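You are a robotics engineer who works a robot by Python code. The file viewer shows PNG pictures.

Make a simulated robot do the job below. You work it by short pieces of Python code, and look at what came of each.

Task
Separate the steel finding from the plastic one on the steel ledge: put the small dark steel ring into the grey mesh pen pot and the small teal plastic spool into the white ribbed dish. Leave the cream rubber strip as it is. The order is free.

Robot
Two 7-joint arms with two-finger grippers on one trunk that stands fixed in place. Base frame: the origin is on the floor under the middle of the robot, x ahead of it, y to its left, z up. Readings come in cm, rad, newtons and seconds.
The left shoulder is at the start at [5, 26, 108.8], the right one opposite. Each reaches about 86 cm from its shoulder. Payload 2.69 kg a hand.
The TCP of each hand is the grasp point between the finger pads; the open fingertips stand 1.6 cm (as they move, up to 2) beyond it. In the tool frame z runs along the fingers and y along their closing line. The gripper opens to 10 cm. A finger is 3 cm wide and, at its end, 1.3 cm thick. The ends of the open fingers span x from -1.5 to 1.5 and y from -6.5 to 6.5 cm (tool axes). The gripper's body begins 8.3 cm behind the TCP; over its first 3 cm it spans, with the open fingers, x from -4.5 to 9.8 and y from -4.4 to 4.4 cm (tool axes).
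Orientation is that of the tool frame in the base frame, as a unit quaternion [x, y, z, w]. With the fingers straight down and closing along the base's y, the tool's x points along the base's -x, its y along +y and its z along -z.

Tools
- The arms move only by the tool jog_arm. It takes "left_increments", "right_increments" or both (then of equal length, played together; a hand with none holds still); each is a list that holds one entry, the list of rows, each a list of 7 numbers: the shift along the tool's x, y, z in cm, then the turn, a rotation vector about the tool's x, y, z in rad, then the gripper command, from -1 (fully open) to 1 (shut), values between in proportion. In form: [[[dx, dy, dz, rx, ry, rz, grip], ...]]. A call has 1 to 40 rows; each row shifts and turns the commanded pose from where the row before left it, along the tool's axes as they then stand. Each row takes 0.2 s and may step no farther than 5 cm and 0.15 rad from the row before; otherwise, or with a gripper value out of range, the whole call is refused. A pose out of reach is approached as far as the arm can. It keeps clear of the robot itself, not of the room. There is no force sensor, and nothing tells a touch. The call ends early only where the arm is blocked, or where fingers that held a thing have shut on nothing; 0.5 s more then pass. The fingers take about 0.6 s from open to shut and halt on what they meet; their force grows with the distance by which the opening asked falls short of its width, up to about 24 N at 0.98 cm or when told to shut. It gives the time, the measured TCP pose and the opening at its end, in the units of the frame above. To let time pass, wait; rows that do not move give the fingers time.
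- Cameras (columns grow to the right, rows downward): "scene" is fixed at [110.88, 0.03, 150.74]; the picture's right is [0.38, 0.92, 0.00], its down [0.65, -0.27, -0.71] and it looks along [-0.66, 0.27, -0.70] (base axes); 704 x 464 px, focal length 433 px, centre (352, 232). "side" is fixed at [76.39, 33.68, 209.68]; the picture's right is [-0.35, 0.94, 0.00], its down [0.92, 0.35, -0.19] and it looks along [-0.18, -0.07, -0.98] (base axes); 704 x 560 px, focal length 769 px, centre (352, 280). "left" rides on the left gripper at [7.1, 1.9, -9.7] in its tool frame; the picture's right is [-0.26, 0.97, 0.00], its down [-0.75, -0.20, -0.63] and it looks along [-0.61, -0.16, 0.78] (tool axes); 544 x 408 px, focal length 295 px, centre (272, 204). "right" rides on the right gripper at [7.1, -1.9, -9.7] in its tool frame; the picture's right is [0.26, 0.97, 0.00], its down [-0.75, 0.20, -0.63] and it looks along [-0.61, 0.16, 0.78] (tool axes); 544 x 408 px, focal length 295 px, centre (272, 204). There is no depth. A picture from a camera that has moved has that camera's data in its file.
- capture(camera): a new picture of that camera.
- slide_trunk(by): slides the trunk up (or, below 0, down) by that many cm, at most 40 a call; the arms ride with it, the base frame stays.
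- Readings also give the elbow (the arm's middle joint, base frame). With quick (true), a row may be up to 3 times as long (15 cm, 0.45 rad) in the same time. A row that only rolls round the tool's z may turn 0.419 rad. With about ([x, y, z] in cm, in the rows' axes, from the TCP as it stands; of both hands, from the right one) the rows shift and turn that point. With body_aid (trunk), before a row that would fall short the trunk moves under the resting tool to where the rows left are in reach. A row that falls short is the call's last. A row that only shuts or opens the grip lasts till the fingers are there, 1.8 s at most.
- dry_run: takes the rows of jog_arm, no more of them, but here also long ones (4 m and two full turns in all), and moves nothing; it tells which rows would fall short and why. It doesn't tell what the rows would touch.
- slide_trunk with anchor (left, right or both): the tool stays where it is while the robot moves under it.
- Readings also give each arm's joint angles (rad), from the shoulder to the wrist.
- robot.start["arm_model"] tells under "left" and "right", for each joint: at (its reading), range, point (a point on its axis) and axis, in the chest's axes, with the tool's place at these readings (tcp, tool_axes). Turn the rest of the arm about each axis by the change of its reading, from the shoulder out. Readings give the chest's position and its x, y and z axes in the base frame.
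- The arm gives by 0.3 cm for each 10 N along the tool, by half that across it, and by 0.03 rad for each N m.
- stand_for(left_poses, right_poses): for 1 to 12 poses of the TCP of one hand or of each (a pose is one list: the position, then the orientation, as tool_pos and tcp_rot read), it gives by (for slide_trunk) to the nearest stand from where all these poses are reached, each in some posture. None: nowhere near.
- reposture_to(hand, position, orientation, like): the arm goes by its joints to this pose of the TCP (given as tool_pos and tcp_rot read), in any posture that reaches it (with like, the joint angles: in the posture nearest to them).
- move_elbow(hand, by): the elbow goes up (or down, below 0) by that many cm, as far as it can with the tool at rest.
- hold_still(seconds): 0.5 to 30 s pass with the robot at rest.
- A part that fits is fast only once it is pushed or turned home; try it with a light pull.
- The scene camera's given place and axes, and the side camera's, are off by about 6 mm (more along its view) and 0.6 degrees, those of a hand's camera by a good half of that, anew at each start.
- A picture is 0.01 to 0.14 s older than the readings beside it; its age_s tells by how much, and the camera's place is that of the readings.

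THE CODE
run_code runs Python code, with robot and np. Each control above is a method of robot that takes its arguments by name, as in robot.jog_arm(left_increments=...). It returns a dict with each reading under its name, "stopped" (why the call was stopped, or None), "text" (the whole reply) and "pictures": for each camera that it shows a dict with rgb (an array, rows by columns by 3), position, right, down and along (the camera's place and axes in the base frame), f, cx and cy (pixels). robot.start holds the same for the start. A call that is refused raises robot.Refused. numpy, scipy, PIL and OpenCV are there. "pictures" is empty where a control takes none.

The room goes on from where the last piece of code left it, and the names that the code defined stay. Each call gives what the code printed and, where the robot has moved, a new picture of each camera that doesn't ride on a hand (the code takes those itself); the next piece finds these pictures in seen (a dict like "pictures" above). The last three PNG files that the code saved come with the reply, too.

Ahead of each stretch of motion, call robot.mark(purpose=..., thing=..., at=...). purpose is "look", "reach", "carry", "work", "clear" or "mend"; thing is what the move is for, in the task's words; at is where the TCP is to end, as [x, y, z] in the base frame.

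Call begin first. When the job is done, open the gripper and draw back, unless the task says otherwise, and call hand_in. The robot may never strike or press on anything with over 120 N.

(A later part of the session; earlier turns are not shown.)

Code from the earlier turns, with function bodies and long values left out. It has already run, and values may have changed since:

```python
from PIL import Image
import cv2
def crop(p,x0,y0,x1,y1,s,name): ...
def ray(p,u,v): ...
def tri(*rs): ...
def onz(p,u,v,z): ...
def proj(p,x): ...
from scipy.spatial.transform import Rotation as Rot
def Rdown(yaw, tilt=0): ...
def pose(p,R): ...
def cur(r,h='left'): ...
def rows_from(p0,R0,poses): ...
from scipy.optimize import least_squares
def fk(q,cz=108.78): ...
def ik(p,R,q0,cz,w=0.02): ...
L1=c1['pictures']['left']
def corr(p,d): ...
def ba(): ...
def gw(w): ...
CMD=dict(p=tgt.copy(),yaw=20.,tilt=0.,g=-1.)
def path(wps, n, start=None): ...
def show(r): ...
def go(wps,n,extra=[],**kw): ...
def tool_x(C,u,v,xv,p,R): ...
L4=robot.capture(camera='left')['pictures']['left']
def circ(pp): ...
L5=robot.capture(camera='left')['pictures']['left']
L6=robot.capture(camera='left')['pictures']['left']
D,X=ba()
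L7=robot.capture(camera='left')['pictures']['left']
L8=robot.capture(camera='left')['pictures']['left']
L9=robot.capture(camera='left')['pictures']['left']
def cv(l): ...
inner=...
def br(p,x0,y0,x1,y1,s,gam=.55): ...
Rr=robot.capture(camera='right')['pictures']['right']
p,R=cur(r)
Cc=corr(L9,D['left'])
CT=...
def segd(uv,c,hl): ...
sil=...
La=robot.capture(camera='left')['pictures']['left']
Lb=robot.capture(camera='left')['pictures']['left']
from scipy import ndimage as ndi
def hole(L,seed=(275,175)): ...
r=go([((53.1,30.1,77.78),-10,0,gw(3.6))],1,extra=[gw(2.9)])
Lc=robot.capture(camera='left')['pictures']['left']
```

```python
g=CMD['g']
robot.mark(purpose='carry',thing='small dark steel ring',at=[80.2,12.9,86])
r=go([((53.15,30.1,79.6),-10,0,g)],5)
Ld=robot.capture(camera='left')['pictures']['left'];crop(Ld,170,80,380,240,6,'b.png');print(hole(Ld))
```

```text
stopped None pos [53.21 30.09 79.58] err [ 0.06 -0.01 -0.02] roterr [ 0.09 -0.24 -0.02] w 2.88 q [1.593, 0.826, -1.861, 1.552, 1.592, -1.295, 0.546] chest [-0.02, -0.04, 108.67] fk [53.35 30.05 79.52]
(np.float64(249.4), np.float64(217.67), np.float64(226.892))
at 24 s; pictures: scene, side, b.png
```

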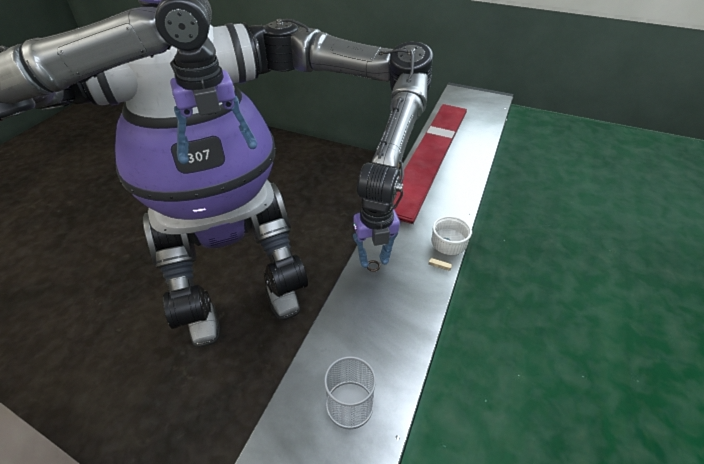

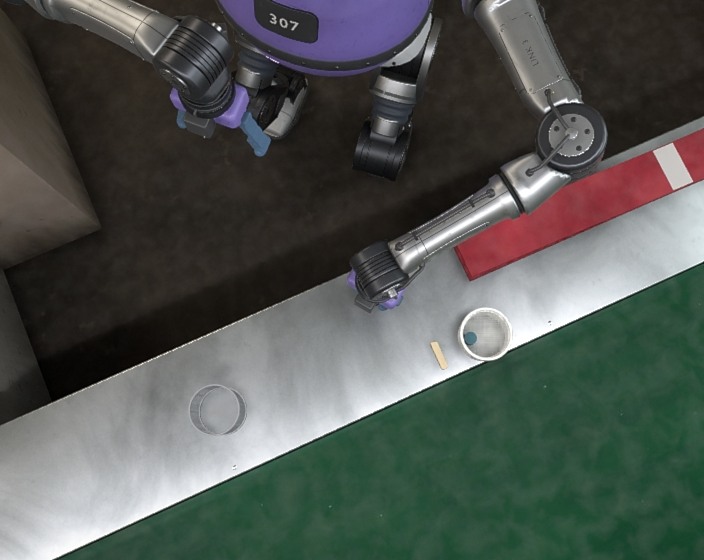

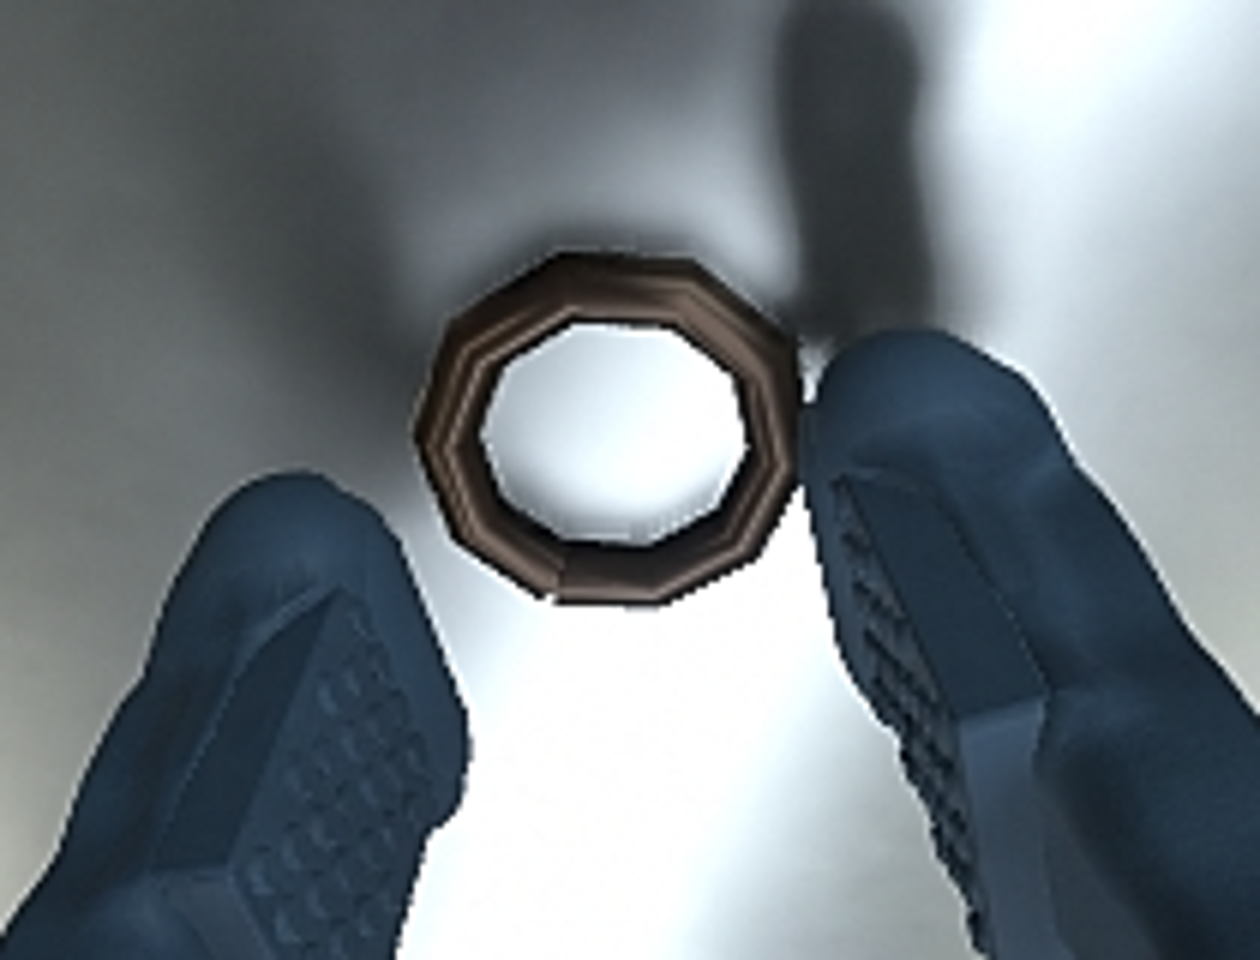

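```python
CT['position']=np.array([7.24,1.79,-9.55])
def onx(uv,xv):
    o,d=ray(CT,*uv);return o+d*(xv-o[0])/d[0]
fl=lambda u,v:(110+u/9,165+v/9)
fr=lambda u,v:(380+(u-720)/9,110+v/9)
for w in (1.0,1.1,1.2,1.3):
    print(w,'L top near',onx(fl(365,637),w),'far',onx(fl(602,965),-w),'sink',onx(fl(385,290),w),'bump',onx(fl(398,160),w))
    print(w,'R top near',onx(fr(905,690),w),'far',onx(fr(897,1115),-w),'sink',onx(fr(893,290),w))
for k,(a,b) in sil.items():
    def f(x): return [segd(uv,[0,x[0],x[2]],x[5])-x[4] for uv in a]+[segd(uv,[0,x[1],x[3]],x[5])-x[4] for uv in b]
    y0=5.8 if k=='open' else 2.5
    s=least_squares(f,[-y0,y0,1.2,1.2,.6,.9]);print(k,'y',s.x[:2],'z',s.x[2:4],'r,hl',s.x[4:],'gap',s.x[1]-s.x[0]-2*s.x[4],np.abs(s.fun).max())
for w in (1.2,1.5,1.8): print('pivot',onx((881/2,755/2),w))
c=Image.new('RGB',(1440,1170));c.paste(br(Ld,185,145,265,275,9),(0,0));c.paste(br(Ld,290,120,370,250,9),(720,0));c.save('a.png')
c=Image.new('RGB',(1440,1170));c.paste(br(Rr,90,100,170,230,9,.7),(0,0));c.paste(br(Rr,360,160,440,290,9,.7),(720,0));c.save('b.png')
```

```text
1.0 L top near [ 1.   -4.37 -2.03] far [-1.   -4.28 -2.16] sink [ 1.   -5.15  0.5 ] bump [ 1.   -5.49  1.7 ]
1.0 R top near [ 1.    4.31 -2.09] far [-1.    4.26 -2.22] sink [1.   5.1  0.47]
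1.1 L top near [ 1.1  -4.27 -2.15] far [-1.1  -4.36 -2.08] sink [ 1.1  -5.04  0.34] bump [ 1.1  -5.38  1.52]
1.1 R top near [ 1.1   4.27 -2.21] far [-1.1   4.29 -2.13] sink [1.1  5.04 0.31]
1.2 L top near [ 1.2  -4.17 -2.27] far [-1.2  -4.43 -1.99] sink [ 1.2  -4.93  0.18] bump [ 1.2  -5.26  1.34]
1.2 R top near [ 1.2   4.23 -2.33] far [-1.2   4.32 -2.04] sink [1.2  4.99 0.15]
1.3 L top near [ 1.3  -4.07 -2.39] far [-1.3  -4.51 -1.9 ] sink [ 1.3  -4.82  0.01] bump [ 1.3  -5.14  1.16]
1.3 R top near [ 1.3   4.19 -2.45] far [-1.3   4.35 -1.95] sink [ 1.3   4.94 -0.01]
open y [-5.79  5.76] z [0.96 0.81] r,hl [0.78 0.83] gap 9.98846690138914 0.034168230179277725
L7 y [-2.69  2.68] z [1.25 1.21] r,hl [0.74 0.9 ] gap 3.899693422165173 0.031918882158324946
L8 y [-2.27  2.29] z [1.22 1.21] r,hl [0.77 0.84] gap 3.013920088994845 0.04663557712699862
pivot [ 1.2   3.18 -7.52]
pivot [ 1.5   3.11 -7.62]
pivot [ 1.8   3.04 -7.73]
at 24 s; pictures: a.png, b.png
```

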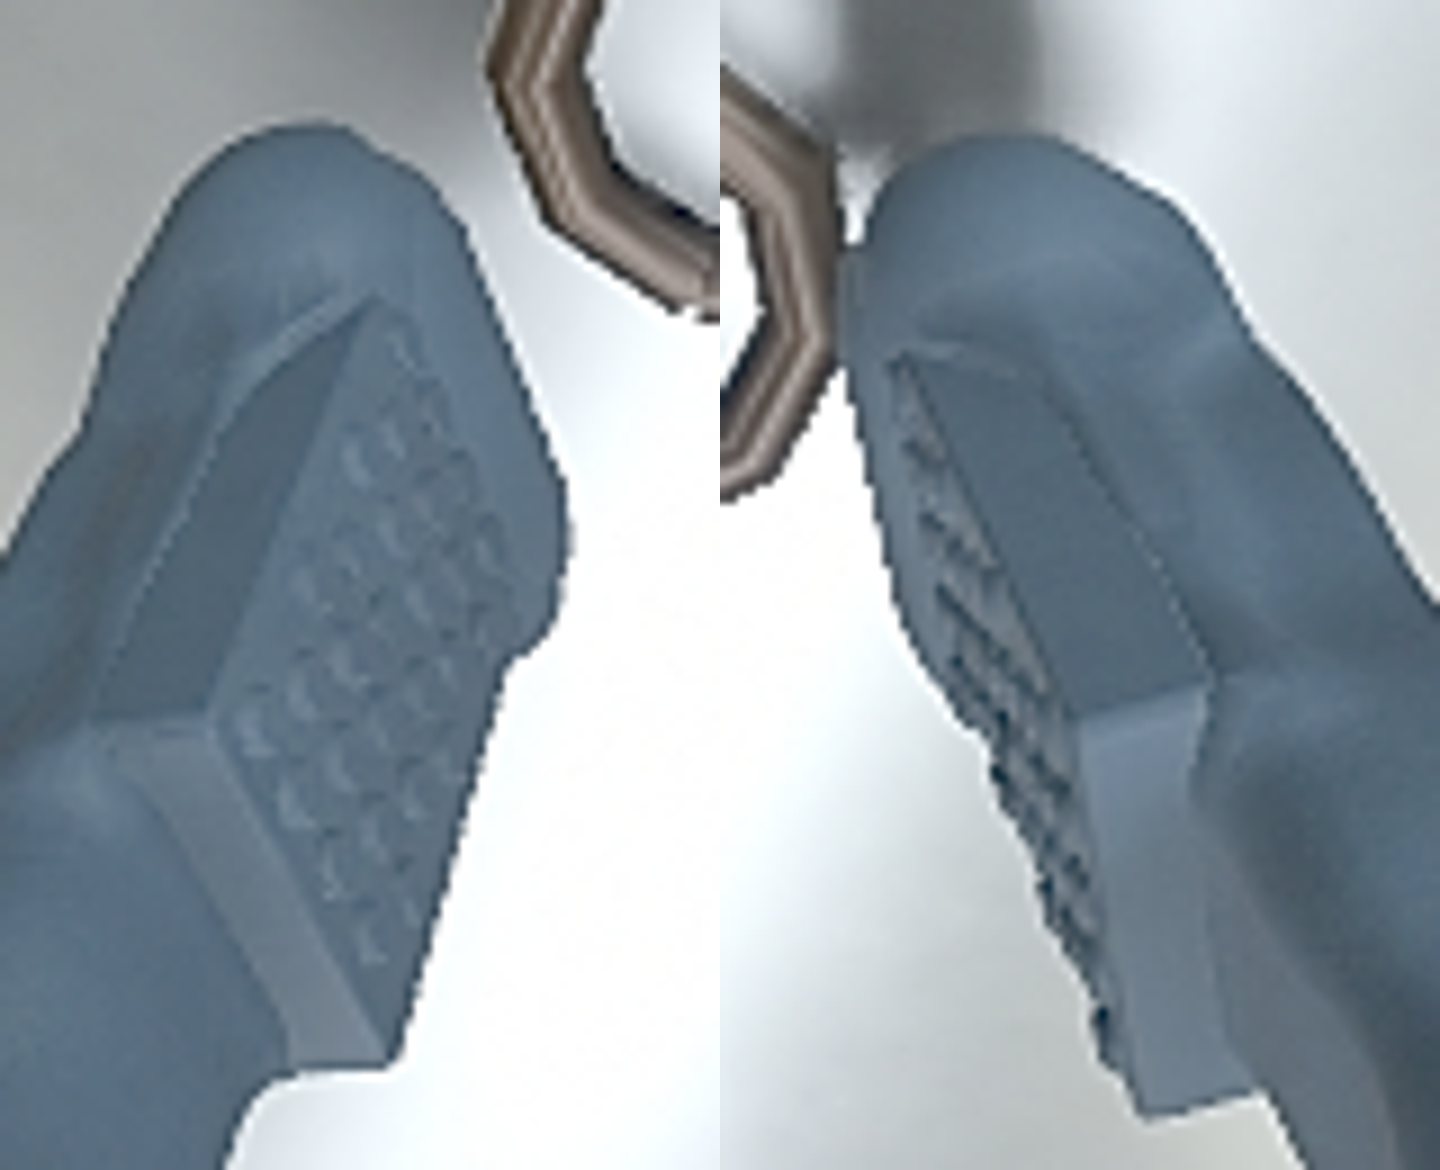

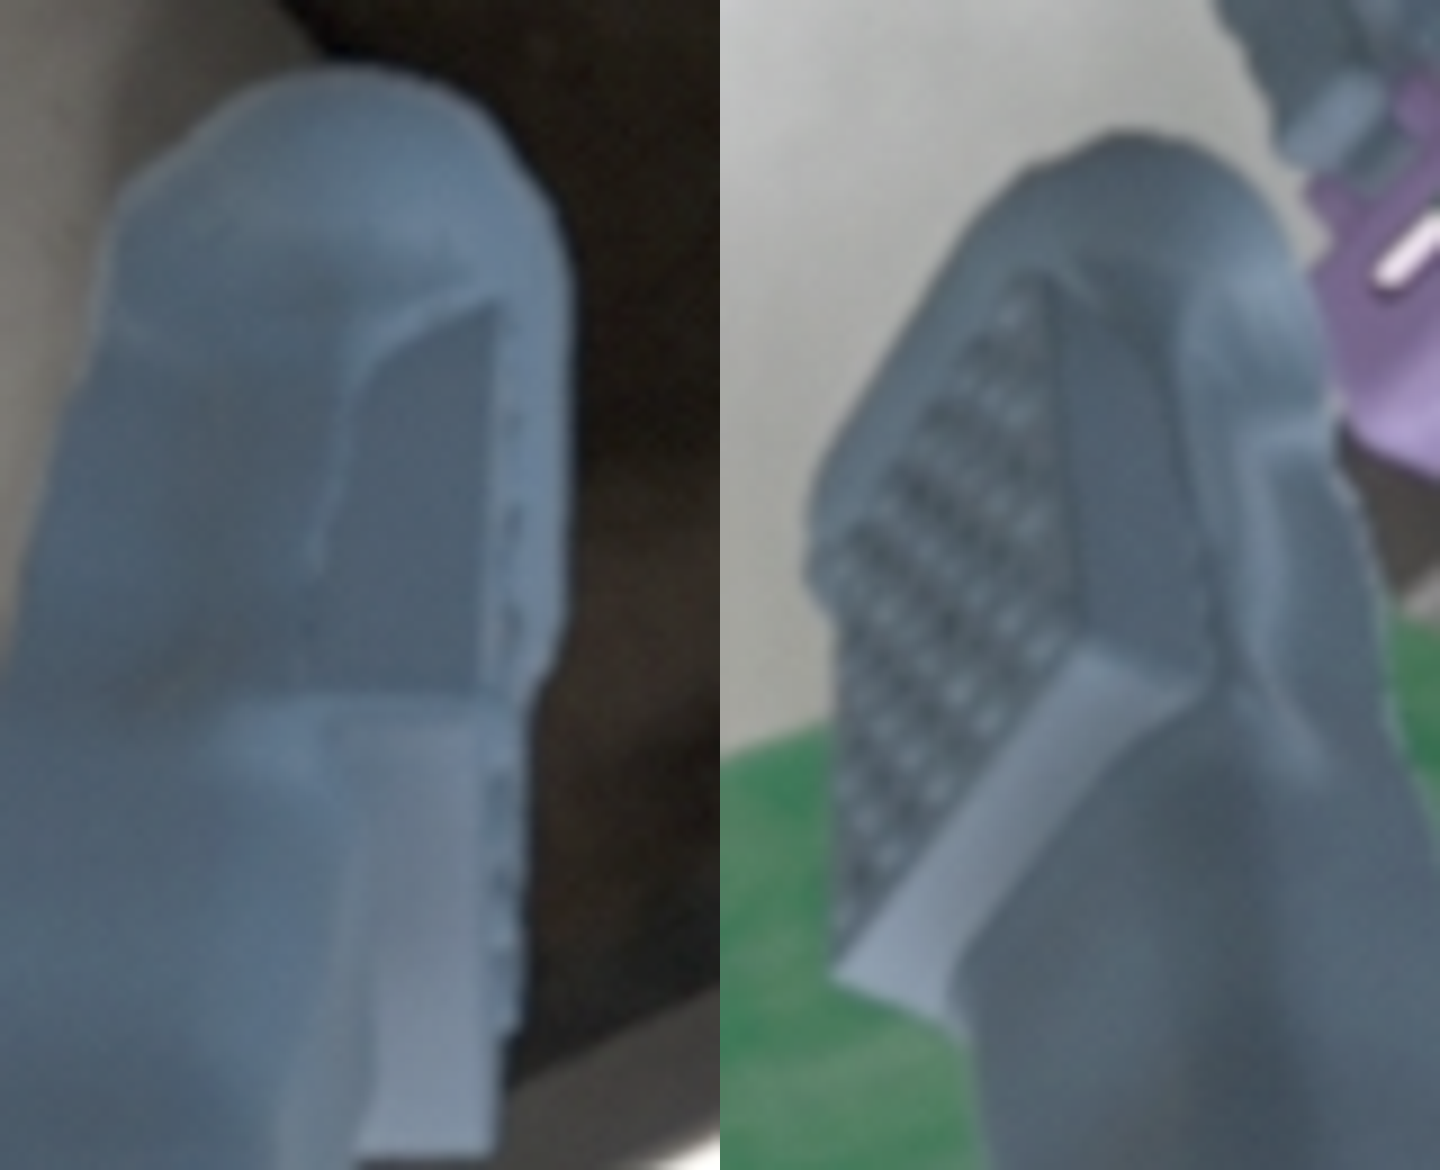

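```python
c=Image.new('RGB',(1600,900));c.paste(br(L4,235,135,315,225,10,.45),(0,0));c.paste(br(L5,222,135,302,225,10,.45),(800,0));c.save('a.png')
br(Ld,0,0,544,408,2,.6).save('b.png')
br(Rr,200,0,544,260,4,.5).save('c.png')
for L,uvs in ((L6,[(335/2,2/2),(300/2,300/2),(283/2,430/2)]),(L1,[(262/2,0),(2/2,348/2)])):
    print([onz(corr(L,D['left']),*uv,76.03) for uv in uvs])
```

```text
[array([45.5 , 29.4 , 76.03]), array([50.36, 24.54, 76.03]), array([53.76, 21.08, 76.03])]
[array([49.87, 24.98, 76.03]), array([65.66,  9.11, 76.03])]
at 24 s; pictures: a.png, b.png, c.png
```

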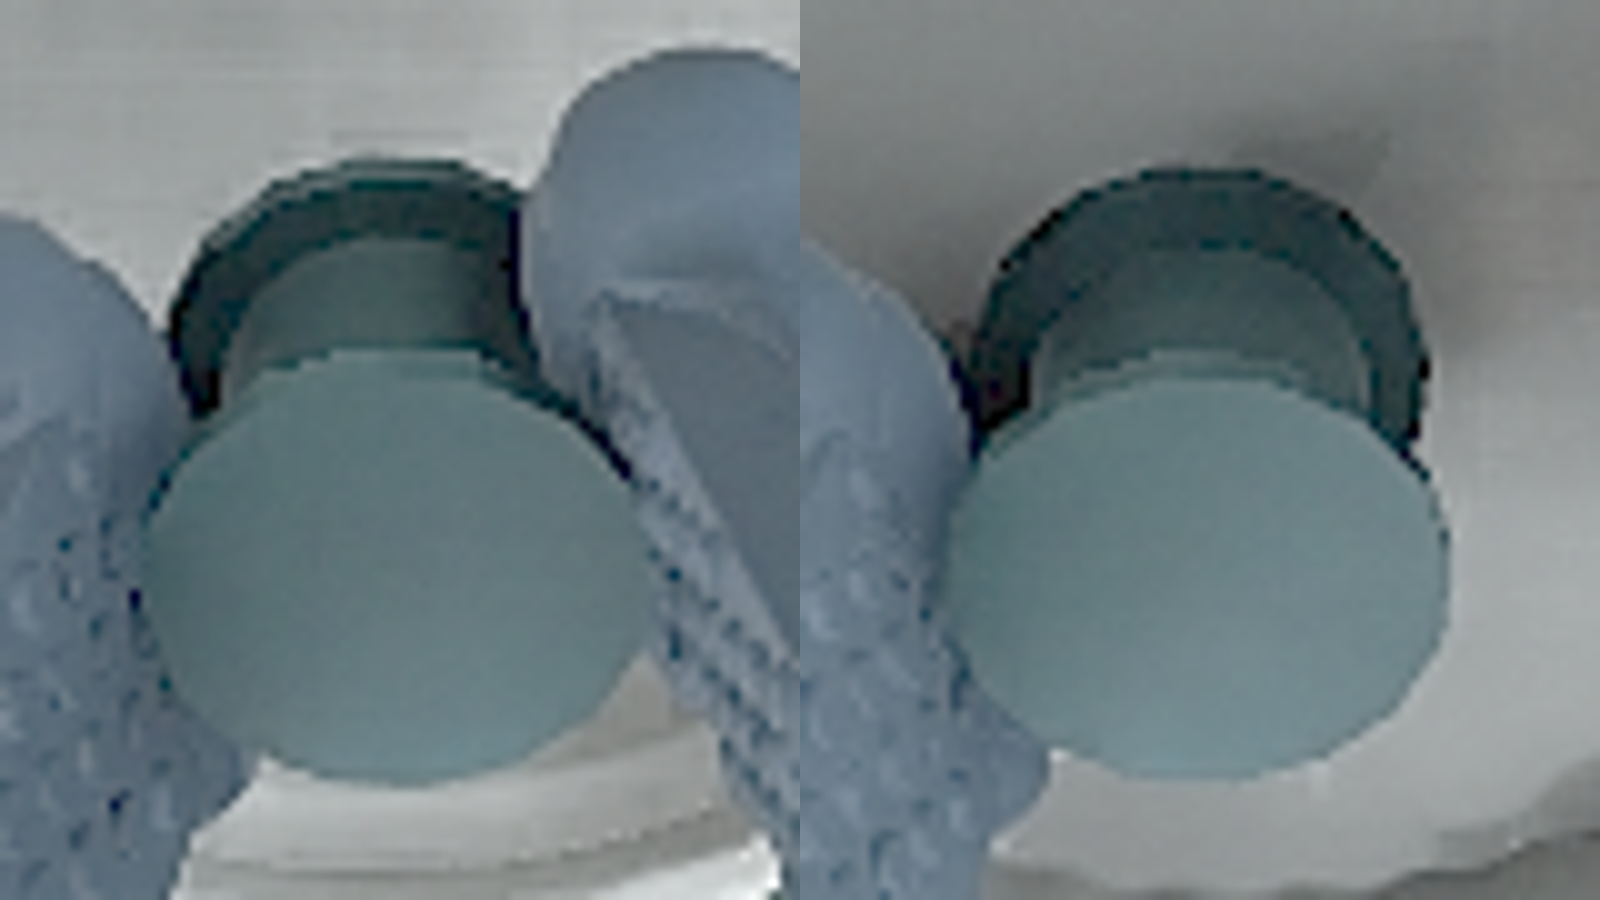

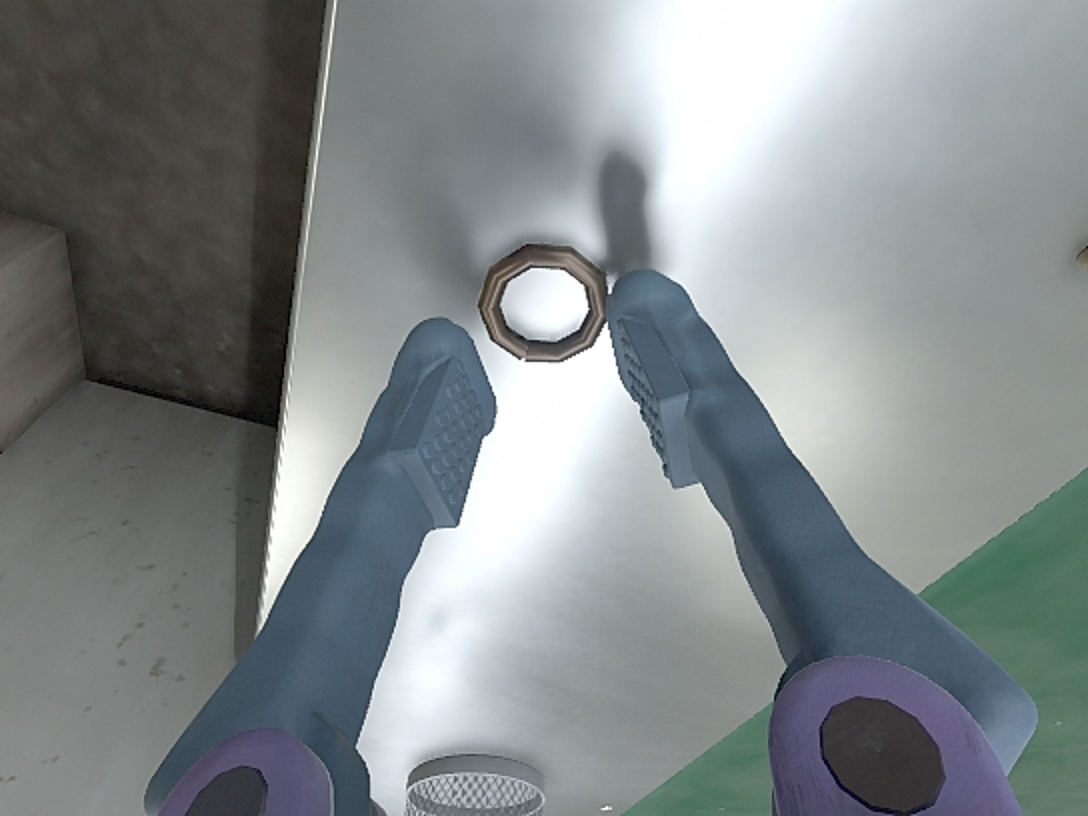

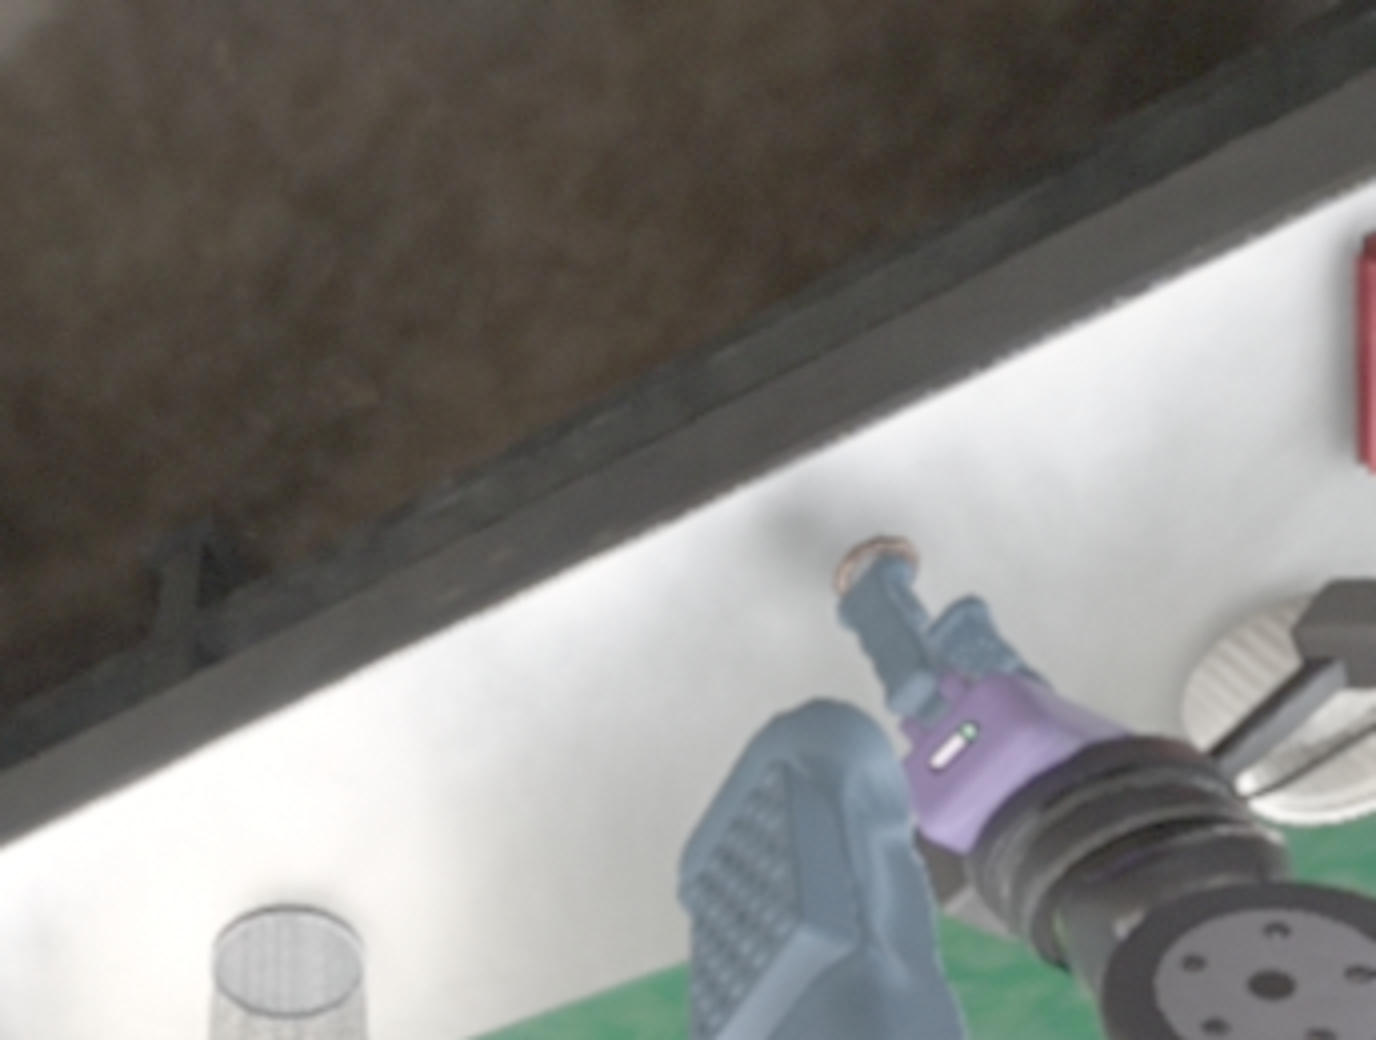

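```python
n=np.array([1,1,0])/2**.5;tt=np.array([-1,1,0])/2**.5;ez=np.array([0,0,1.])
Cd=corr(Ld,D['left'])
vd=cv([(560,251),(693,259),(795,337),(812,452),(761,562),(663,607),(548,601),(452,543),(412,435),(446,326)])
vv=np.array([onz(Cd,*uv,76.3) for uv in vd]);rc=vv.mean(0);ang=np.degrees(np.arctan2(*(vv-rc)[:,1::-1].T));print(rc,(ang+18)%36+36)
ed=np.array([onz(Cd,u/2,v/2,76.0) for u,v in [(327,4),(292,260),(278,425)]]);print(ed,ed@n)
E=float((ed@n).mean());T0=float(rc@tt);ZT=75.9;RF=.75;RT=.275;AP=1.32
print('ring s',rc@n-E)
def fing(gap):
    Dd=gap+1.53;a=np.arcsin((Dd/2-3.1)/8.89);return Dd,-7.6+8.89*np.cos(a),a
def hand(sA,zA,rho,gap):
    Dd,zc,a=fing(gap);q=np.radians(rho);y=np.array([np.cos(q),np.sin(q)]);z=np.array([np.sin(q),-np.cos(q)])
    A=np.array([sA,zA]);return A-y*Dd/2-z*zc,A-y*Dd,q-a
def epose(sA,zA,rho,gap,yaw=-45):
    t,B,_=hand(sA,zA,rho,gap)
    return n*(E+t[0])+tt*T0+ez*(ZT+t[1]),Rdown(yaw)*Rot.from_euler('x',-rho,degrees=True),gw(gap)
print(epose(3,.8,25,3)[1].as_matrix())
def clearB(pt,B,lean):
    nn=np.array([np.cos(lean),np.sin(lean)]);up=np.array([-np.sin(lean),np.cos(lean)])
    d=np.linalg.norm(pt-B)-RF-RT
    if (pt-B)@up>0: d=min(d,(pt-B)@nn-.58-RT)
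    return d
zA=.83;dx=np.sqrt((RF+RT)**2-(zA-RT)**2)
for sc in (.7,):
  sA=sc+AP+dx
  for rho in (24,20,16,10,5,0):
    for gap in (3.0,2.7,2.4,2.1,1.8):
        t,B,lean=hand(sA,zA,rho,gap)
        al=[a for a in range(80,-1,-1) if clearB(np.array([sc+AP-2*AP*np.cos(np.radians(a)),RT+2*AP*np.sin(np.radians(a))]),B,lean)<0]
        ce=np.hypot(min(B[0],0),max(B[1],0))-RF
        print(rho,gap,'B',B,'ledge clear %.2f'%ce,'ring clear %.2f'%clearB(np.array([sc-AP,RT]),B,lean),'alpha',al[:1],'lean %.0f'%np.degrees(lean))
ps=[epose(8.6,.83,0,4.4),epose(2.9,.83,0,4.4),epose(2.9,.83,22,4.4),epose(2.9,.83,22,2.7),epose(3.2,.83,0,2.2),epose(7,.83,0,2.2)]
print(robot.dry_run(left_increments=[rows_from(CMD['p'],Rdown(CMD['yaw']),ps)])['text'],ps[0][0],CMD)
```

```text
[53.02 30.11 76.3 ] [43.16 44.75 45.19 44.64 40.91 44.09 44.9  45.9  44.22 44.62]
[[45.61 29.05 76.  ]
 [49.41 25.04 76.  ]
 [53.44 21.15 76.  ]] [52.79 52.65 52.74]
ring s 6.058566772966131
[[-0.71  0.64  0.3 ]
 [ 0.71  0.64  0.3 ]
 [ 0.    0.42 -0.91]]
24 3.0 B [-1.26 -1.01] ledge clear 0.51 ring clear 0.33 alpha [] lean 29
24 2.7 B [-0.98 -0.89] ledge clear 0.23 ring clear 0.05 alpha [] lean 30
24 2.4 B [-0.71 -0.77] ledge clear -0.04 ring clear -0.24 alpha [8] lean 31
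24 2.1 B [-0.43 -0.65] ledge clear -0.32 ring clear -0.52 alpha [17] lean 32
24 1.8 B [-0.16 -0.52] ledge clear -0.59 ring clear -0.80 alpha [24] lean 33
20 3.0 B [-1.38 -0.72] ledge clear 0.63 ring clear 0.22 alpha [] lean 25
20 2.7 B [-1.09 -0.62] ledge clear 0.34 ring clear -0.04 alpha [1] lean 26
20 2.4 B [-0.81 -0.51] ledge clear 0.06 ring clear -0.32 alpha [12] lean 27
20 2.1 B [-0.53 -0.41] ledge clear -0.22 ring clear -0.61 alpha [21] lean 28
20 1.8 B [-0.25 -0.31] ledge clear -0.50 ring clear -0.89 alpha [28] lean 29
16 3.0 B [-1.47 -0.42] ledge clear 0.72 ring clear 0.07 alpha [] lean 21
16 2.7 B [-1.18 -0.34] ledge clear 0.43 ring clear -0.19 alpha [5] lean 22
16 2.4 B [-0.9  -0.25] ledge clear 0.15 ring clear -0.43 alpha [16] lean 23
16 2.1 B [-0.61 -0.17] ledge clear -0.14 ring clear -0.68 alpha [24] lean 24
16 1.8 B [-0.32 -0.09] ledge clear -0.43 ring clear -0.97 alpha [32] lean 25
10 3.0 B [-1.58  0.04] ledge clear 0.83 ring clear -0.04 alpha [2] lean 15
10 2.7 B [-1.28  0.1 ] ledge clear 0.54 ring clear -0.34 alpha [11] lean 16
10 2.4 B [-0.99  0.15] ledge clear 0.25 ring clear -0.64 alpha [21] lean 17
10 2.1 B [-0.69  0.2 ] ledge clear -0.03 ring clear -0.92 alpha [30] lean 18
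10 1.8 B [-0.4   0.25] ledge clear -0.28 ring clear -1.06 alpha [37] lean 19
5 3.0 B [-1.63  0.44] ledge clear 0.94 ring clear -0.00 alpha [5] lean 10
5 2.7 B [-1.33  0.46] ledge clear 0.66 ring clear -0.29 alpha [17] lean 11
5 2.4 B [-1.03  0.49] ledge clear 0.39 ring clear -0.56 alpha [25] lean 12
5 2.1 B [-0.73  0.51] ledge clear 0.15 ring clear -0.76 alpha [34] lean 13
5 1.8 B [-0.44  0.54] ledge clear -0.06 ring clear -0.70 alpha [42] lean 14
0 3.0 B [-1.65  0.83] ledge clear 1.10 ring clear 0.14 alpha [] lean 5
0 2.7 B [-1.35  0.83] ledge clear 0.83 ring clear -0.11 alpha [22] lean 6
0 2.4 B [-1.05  0.83] ledge clear 0.59 ring clear -0.32 alpha [29] lean 7
0 2.1 B [-0.75  0.83] ledge clear 0.37 ring clear -0.46 alpha [38] lean 8
0 1.8 B [-0.45  0.83] ledge clear 0.19 ring clear -0.44 alpha [46] lean 9
every row is in reach [52.72 29.81 78.02] {'p': array([53.15, 30.1 , 79.6 ]), 'yaw': np.float64(-10.0), 'tilt': np.float64(0.0), 'g': 0.42000000000000004}
at 24 s; pictures: scene, side
```

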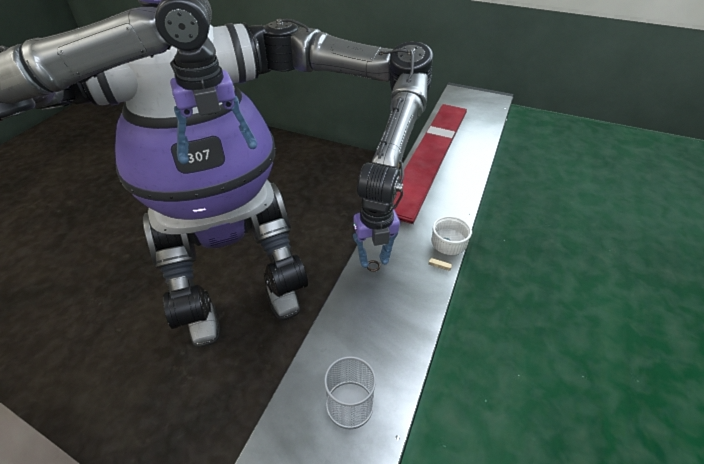

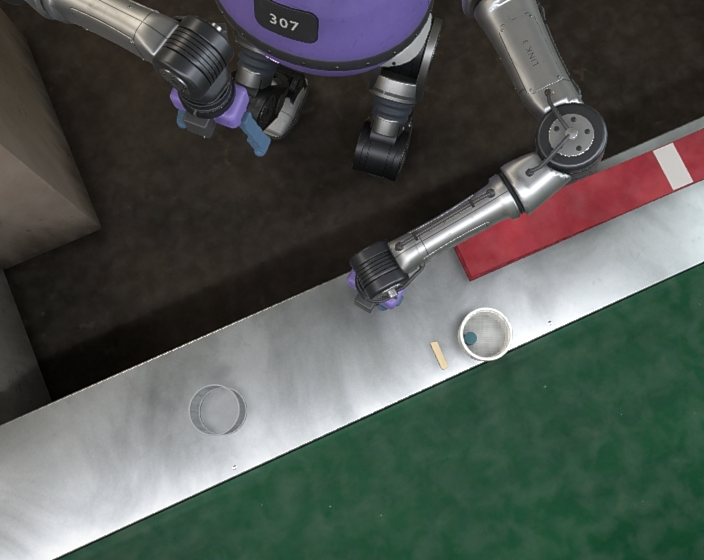

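```python
CP=dict(p=CMD['p'].copy(),R=Rdown(CMD['yaw']))
def play(ps):
    rows=rows_from(CP['p'],CP['R'],ps)
    rows=[[0 if abs(v)<1e-9 else v for v in row[:6]]+[row[6]] for row in rows]
    r=robot.jog_arm(left_increments=[rows]);CP.update(p=np.array(ps[-1][0]),R=ps[-1][1],g=ps[-1][2])
    p,R=cur(r);e=p-CP['p']
    print('stopped',r['stopped'],'pos',p,'err s,t,z',np.array([e@n,e@tt,e[2]]),'rot',np.degrees((CP['R'].inv()*R).as_rotvec()),'w',r['left_grip_width'],'q',r['left_joint angles'],r['chest position'])
    return r
def ease(k): u=np.arange(1,k+1)/k;return .35*u+.65*(3*u**2-2*u**3)
def look(name='a.png'):
    L=robot.capture(camera='left')['pictures']['left'];br(L,150,70,390,250,5,.7).save(name);return L
robot.mark(purpose='mend',thing='small dark steel ring',at=list(map(float,epose(3.0,.83,0,4.4)[0])))
ps=[epose(9.05,z,0,4.4,y) for z,y in [(2.4,-15),(2.3,-25),(2.05,-35),(1.6,-43),(1.1,-45)]]
ps+=[epose(9.0-(9.0-3.6)*u,.83,0,4.4) for u in ease(10)]
r=play(ps);Le=look();br(Le,0,0,544,408,2,.7).save('b.png')
```

```text
Traceback (most recent call last):
  File "code29", line 16, in <module>
    r=play(ps);Le=look();br(Le,0,0,544,408,2,.7).save('b.png')
  File "code29", line 6, in play
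    r=robot.jog_arm(left_increments=[rows]);CP.update(p=np.array(ps[-1][0]),R=ps[-1][1],g=ps[-1][2])
Refused: row 3 steps farther than a row can; nothing moved
at 24 s; pictures: scene, side
```

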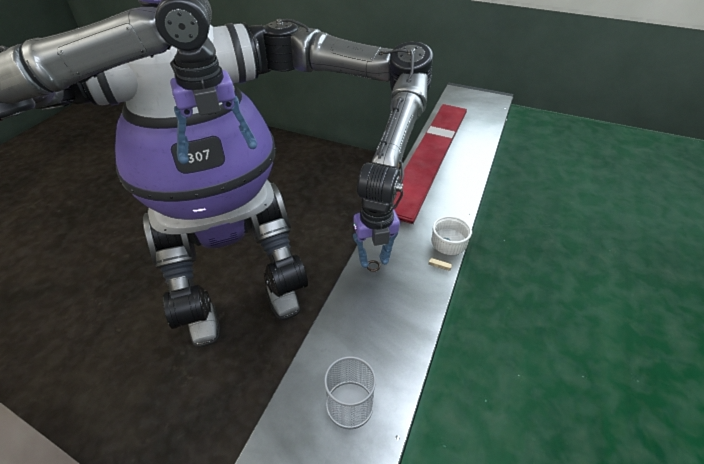

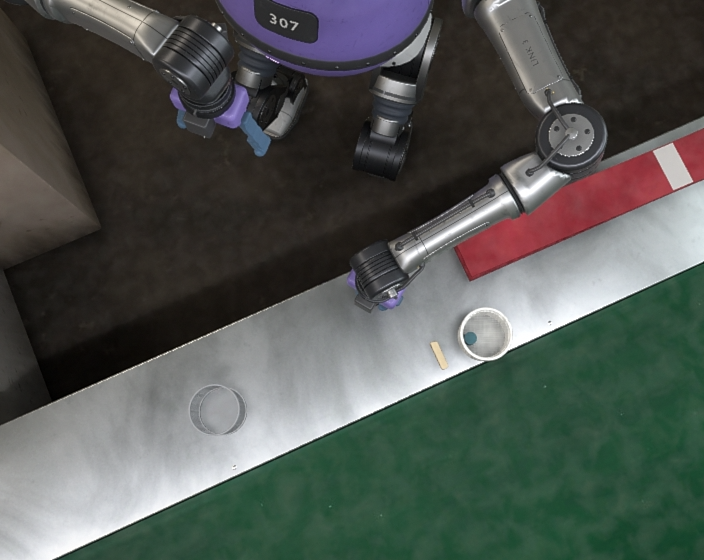

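```python
ps=[epose(9.05,z,0,4.4,y) for z,y in [(2.4,-15.5),(2.3,-23.5),(2.05,-31.5),(1.6,-39.5),(1.1,-45)]]
ps+=[epose(9.0-(9.0-3.6)*u,.83,0,4.4) for u in ease(10)]
r=play(ps);Le=look();br(Le,0,0,544,408,2,.7).save('b.png')
```

```text
stopped None pos [49.08 26.34 78.  ] err s,t,z [-0.03  0.12 -0.02] rot [ 0.06 -0.15 -0.23] w 4.38 q [1.592, 0.827, -1.899, 1.73, 1.534, -1.258, 0.122] [-0.01, 0.07, 108.5]
at 27 s; pictures: scene, side, a.png, b.png
```

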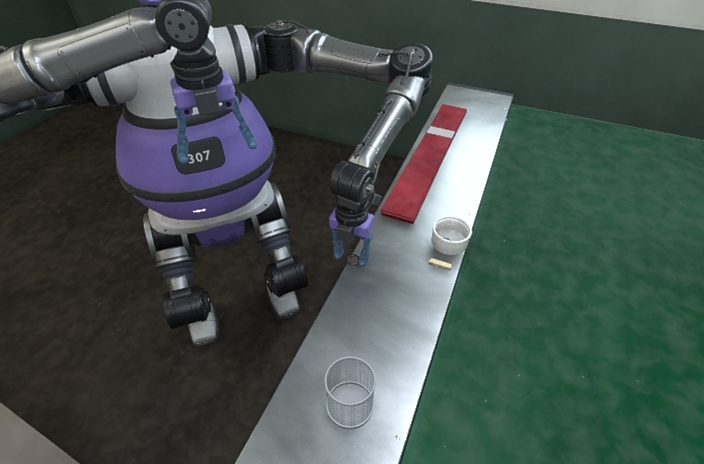

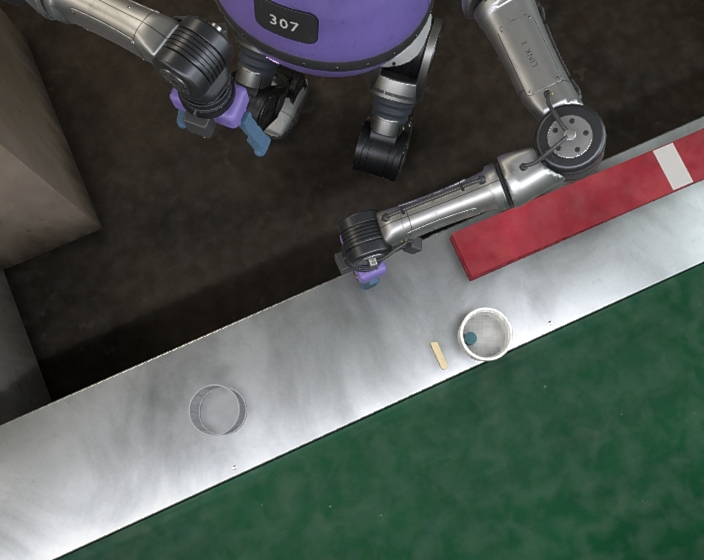

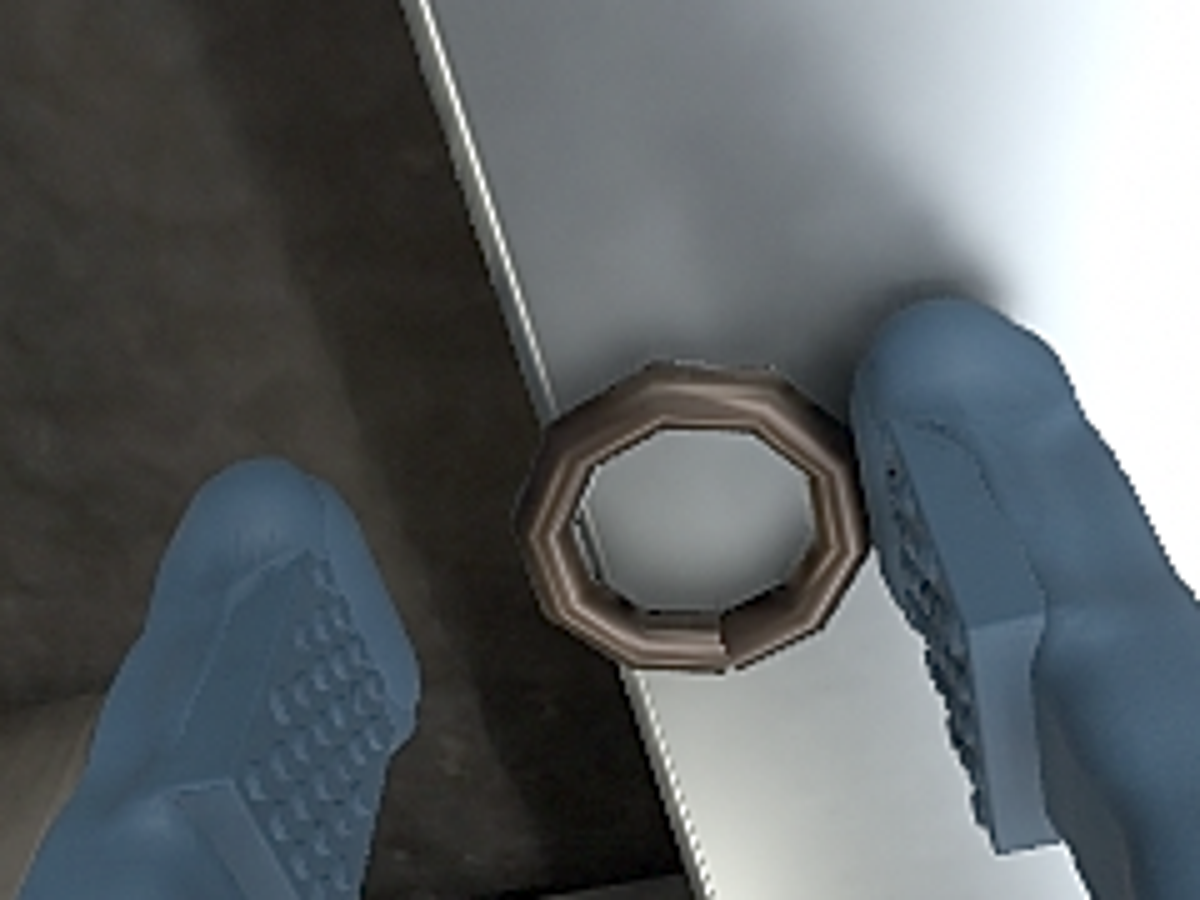

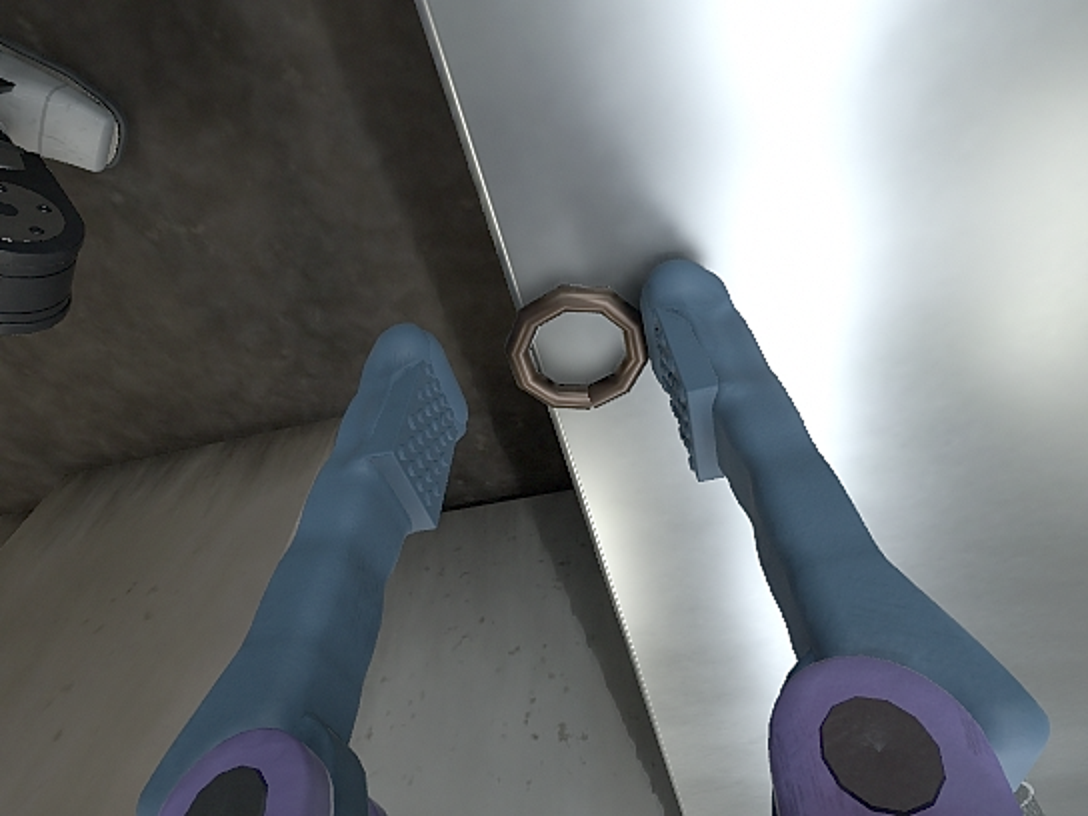

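```python
def c5(l): return [(150+u/5,70+v/5) for u,v in l]
ve=c5([(655,362),(772,368),(852,437),(872,545),(824,632),(730,673),(630,667),(545,618),(514,528),(546,430)])
vv=np.array([onz(CT,*uv,1.8) for uv in ve]);c=vv.mean(0);print(c,np.linalg.norm(vv-c,axis=1).mean())
print('edge',[onz(CT,*uv,2.15) for uv in c5([(398,0),(537,415),(620,675),(697,898)])])
print('bevel',[onz(CT,*uv,2.07) for uv in c5([(428,0),(558,405),(640,675)])])
print('tcp s cmd',CP['p']@n-E)
```

```text
[-0.33  0.62  1.8 ] 1.7192186212607834
edge [array([ 4.66, -0.5 ,  2.15]), array([ 1.03, -0.5 ,  2.15]), array([-2.08, -0.54,  2.15]), array([-5.59, -0.52,  2.15])]
bevel [array([ 4.62, -0.27,  2.07]), array([ 1.12, -0.28,  2.07]), array([-2.07, -0.33,  2.07])]
tcp s cmd 0.6349999999999909
at 27 s; pictures: none, as the robot has not moved
```

```python
E+=.11;T00=T0
ps=[]
for u in ease(7):
    T0=T00-.2*u;ps.append(epose(3.55-.2*u,.88,20*u,4.4))
robot.mark(purpose='mend',thing='small dark steel ring',at=list(map(float,ps[-1][0])))
r=play(ps);Lf=look()
def sc_pic(name='c.png',box=(320,215,390,280)):
    s=robot.capture(camera='scene')['pictures']['scene'];br(s,*box,14,.7).save(name)
sc_pic()
```

```text
stopped None pos [49.04 25.71 76.94] err s,t,z [-0.1  -0.1  -0.04] rot [-0.07 -0.27 -0.15] w 4.38 q [1.613, 0.744, -2.014, 1.89, 1.127, -1.312, 0.489] [-0.06, 0.0, 108.76]
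at 29 s; pictures: scene, side, a.png, c.png
```

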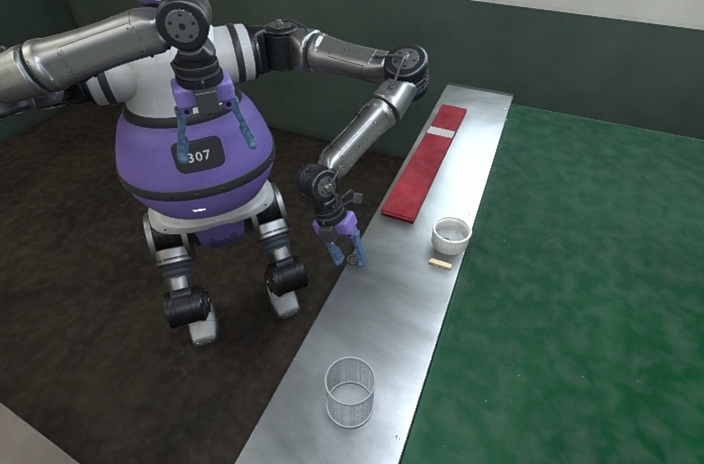

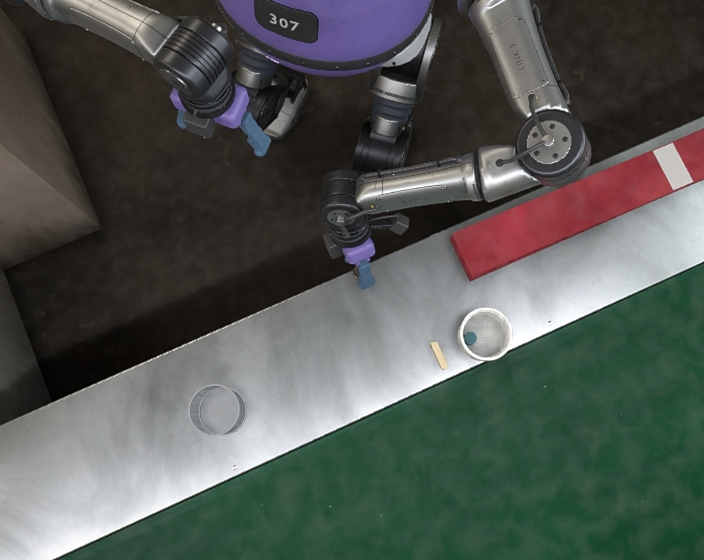

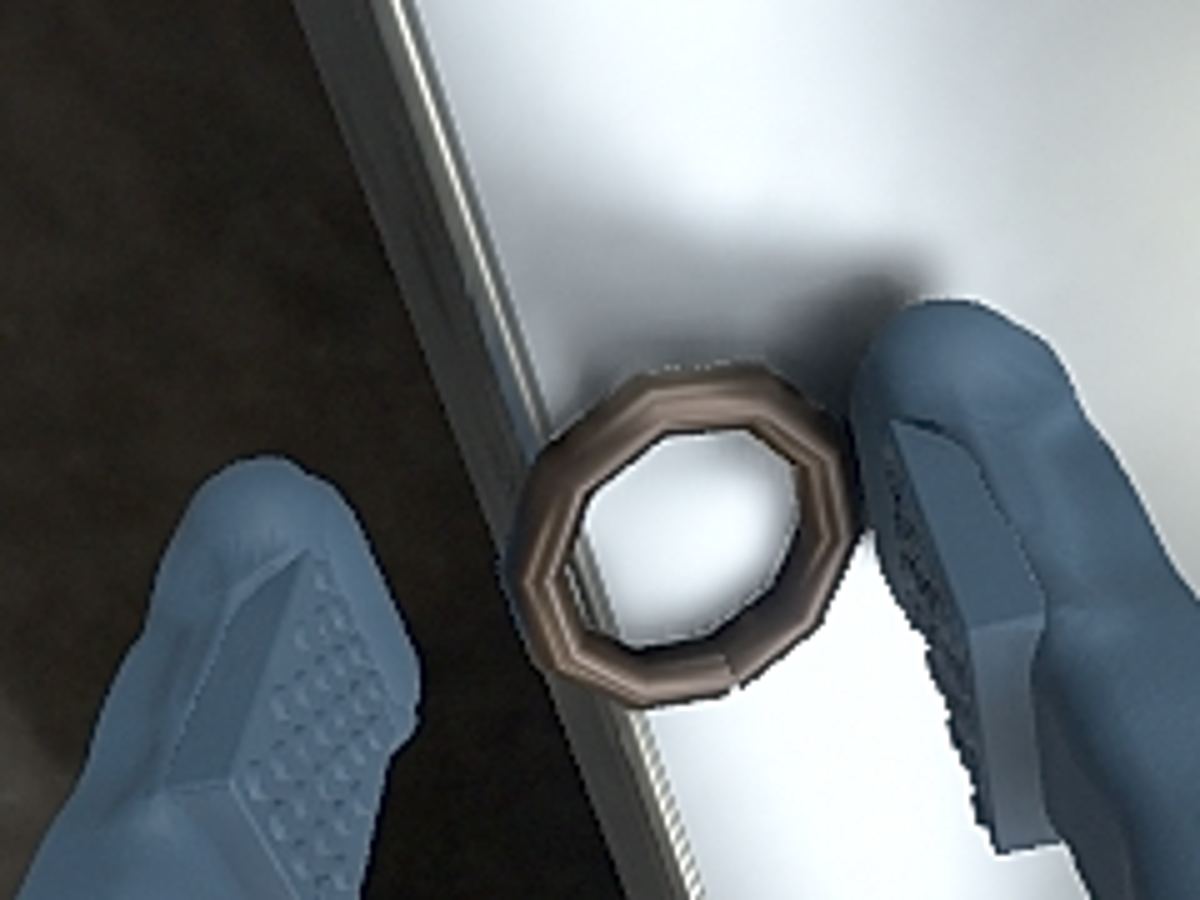

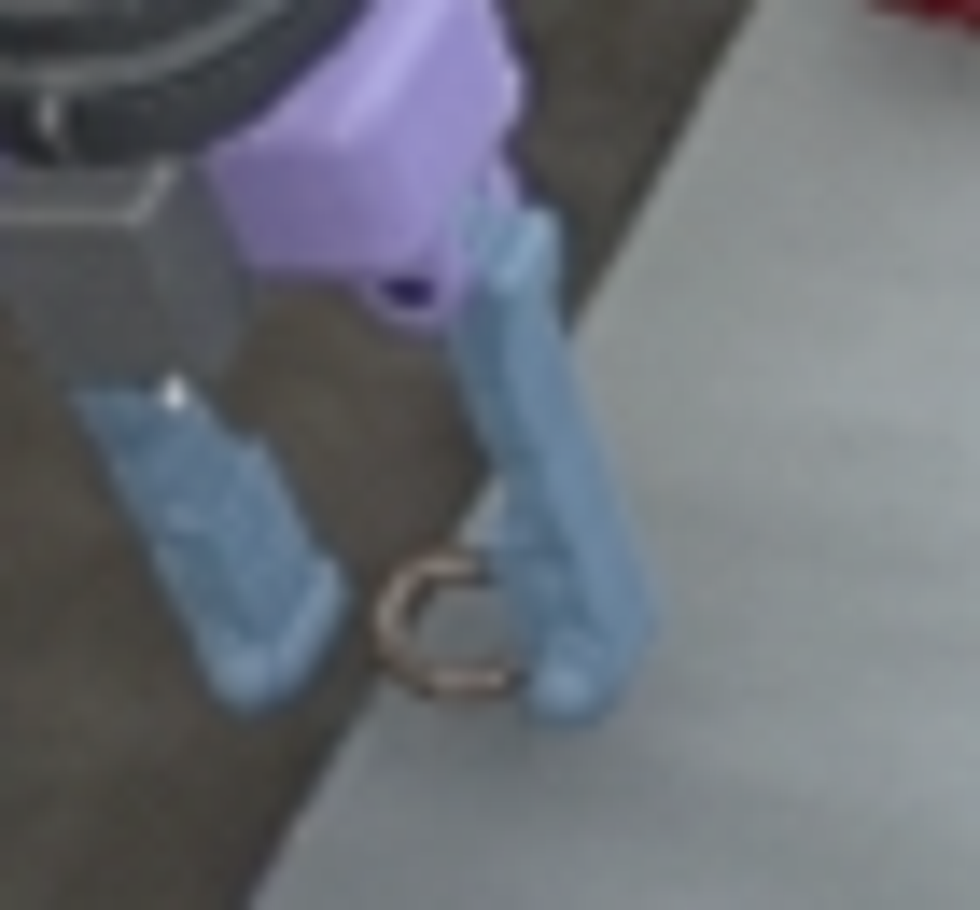

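```python
ps=[epose(3.33,.87,19.5,3.9),epose(3.31,.86,19,3.4),epose(3.3,.85,18.5,3.0)]
robot.mark(purpose='mend',thing='small dark steel ring',at=list(map(float,ps[-1][0])))
r=play(ps);Lg=look();sc_pic()
def rc_pic(name='b.png'):
    s=robot.capture(camera='right')['pictures']['right'];u,v=proj(s,CP['p']).astype(int);br(s,u-35,v-40,u+35,v+25,14,.7).save(name)
rc_pic()
```

```text
stopped None pos [49.39 26.26 77.26] err s,t,z [-0.1   0.04  0.04] rot [-0.16 -0.23 -0.12] w 3.02 q [1.616, 0.759, -2.004, 1.871, 1.161, -1.3, 0.442] [-0.06, 0.01, 108.76]
at 30 s; pictures: scene, side, a.png, c.png, b.png
```

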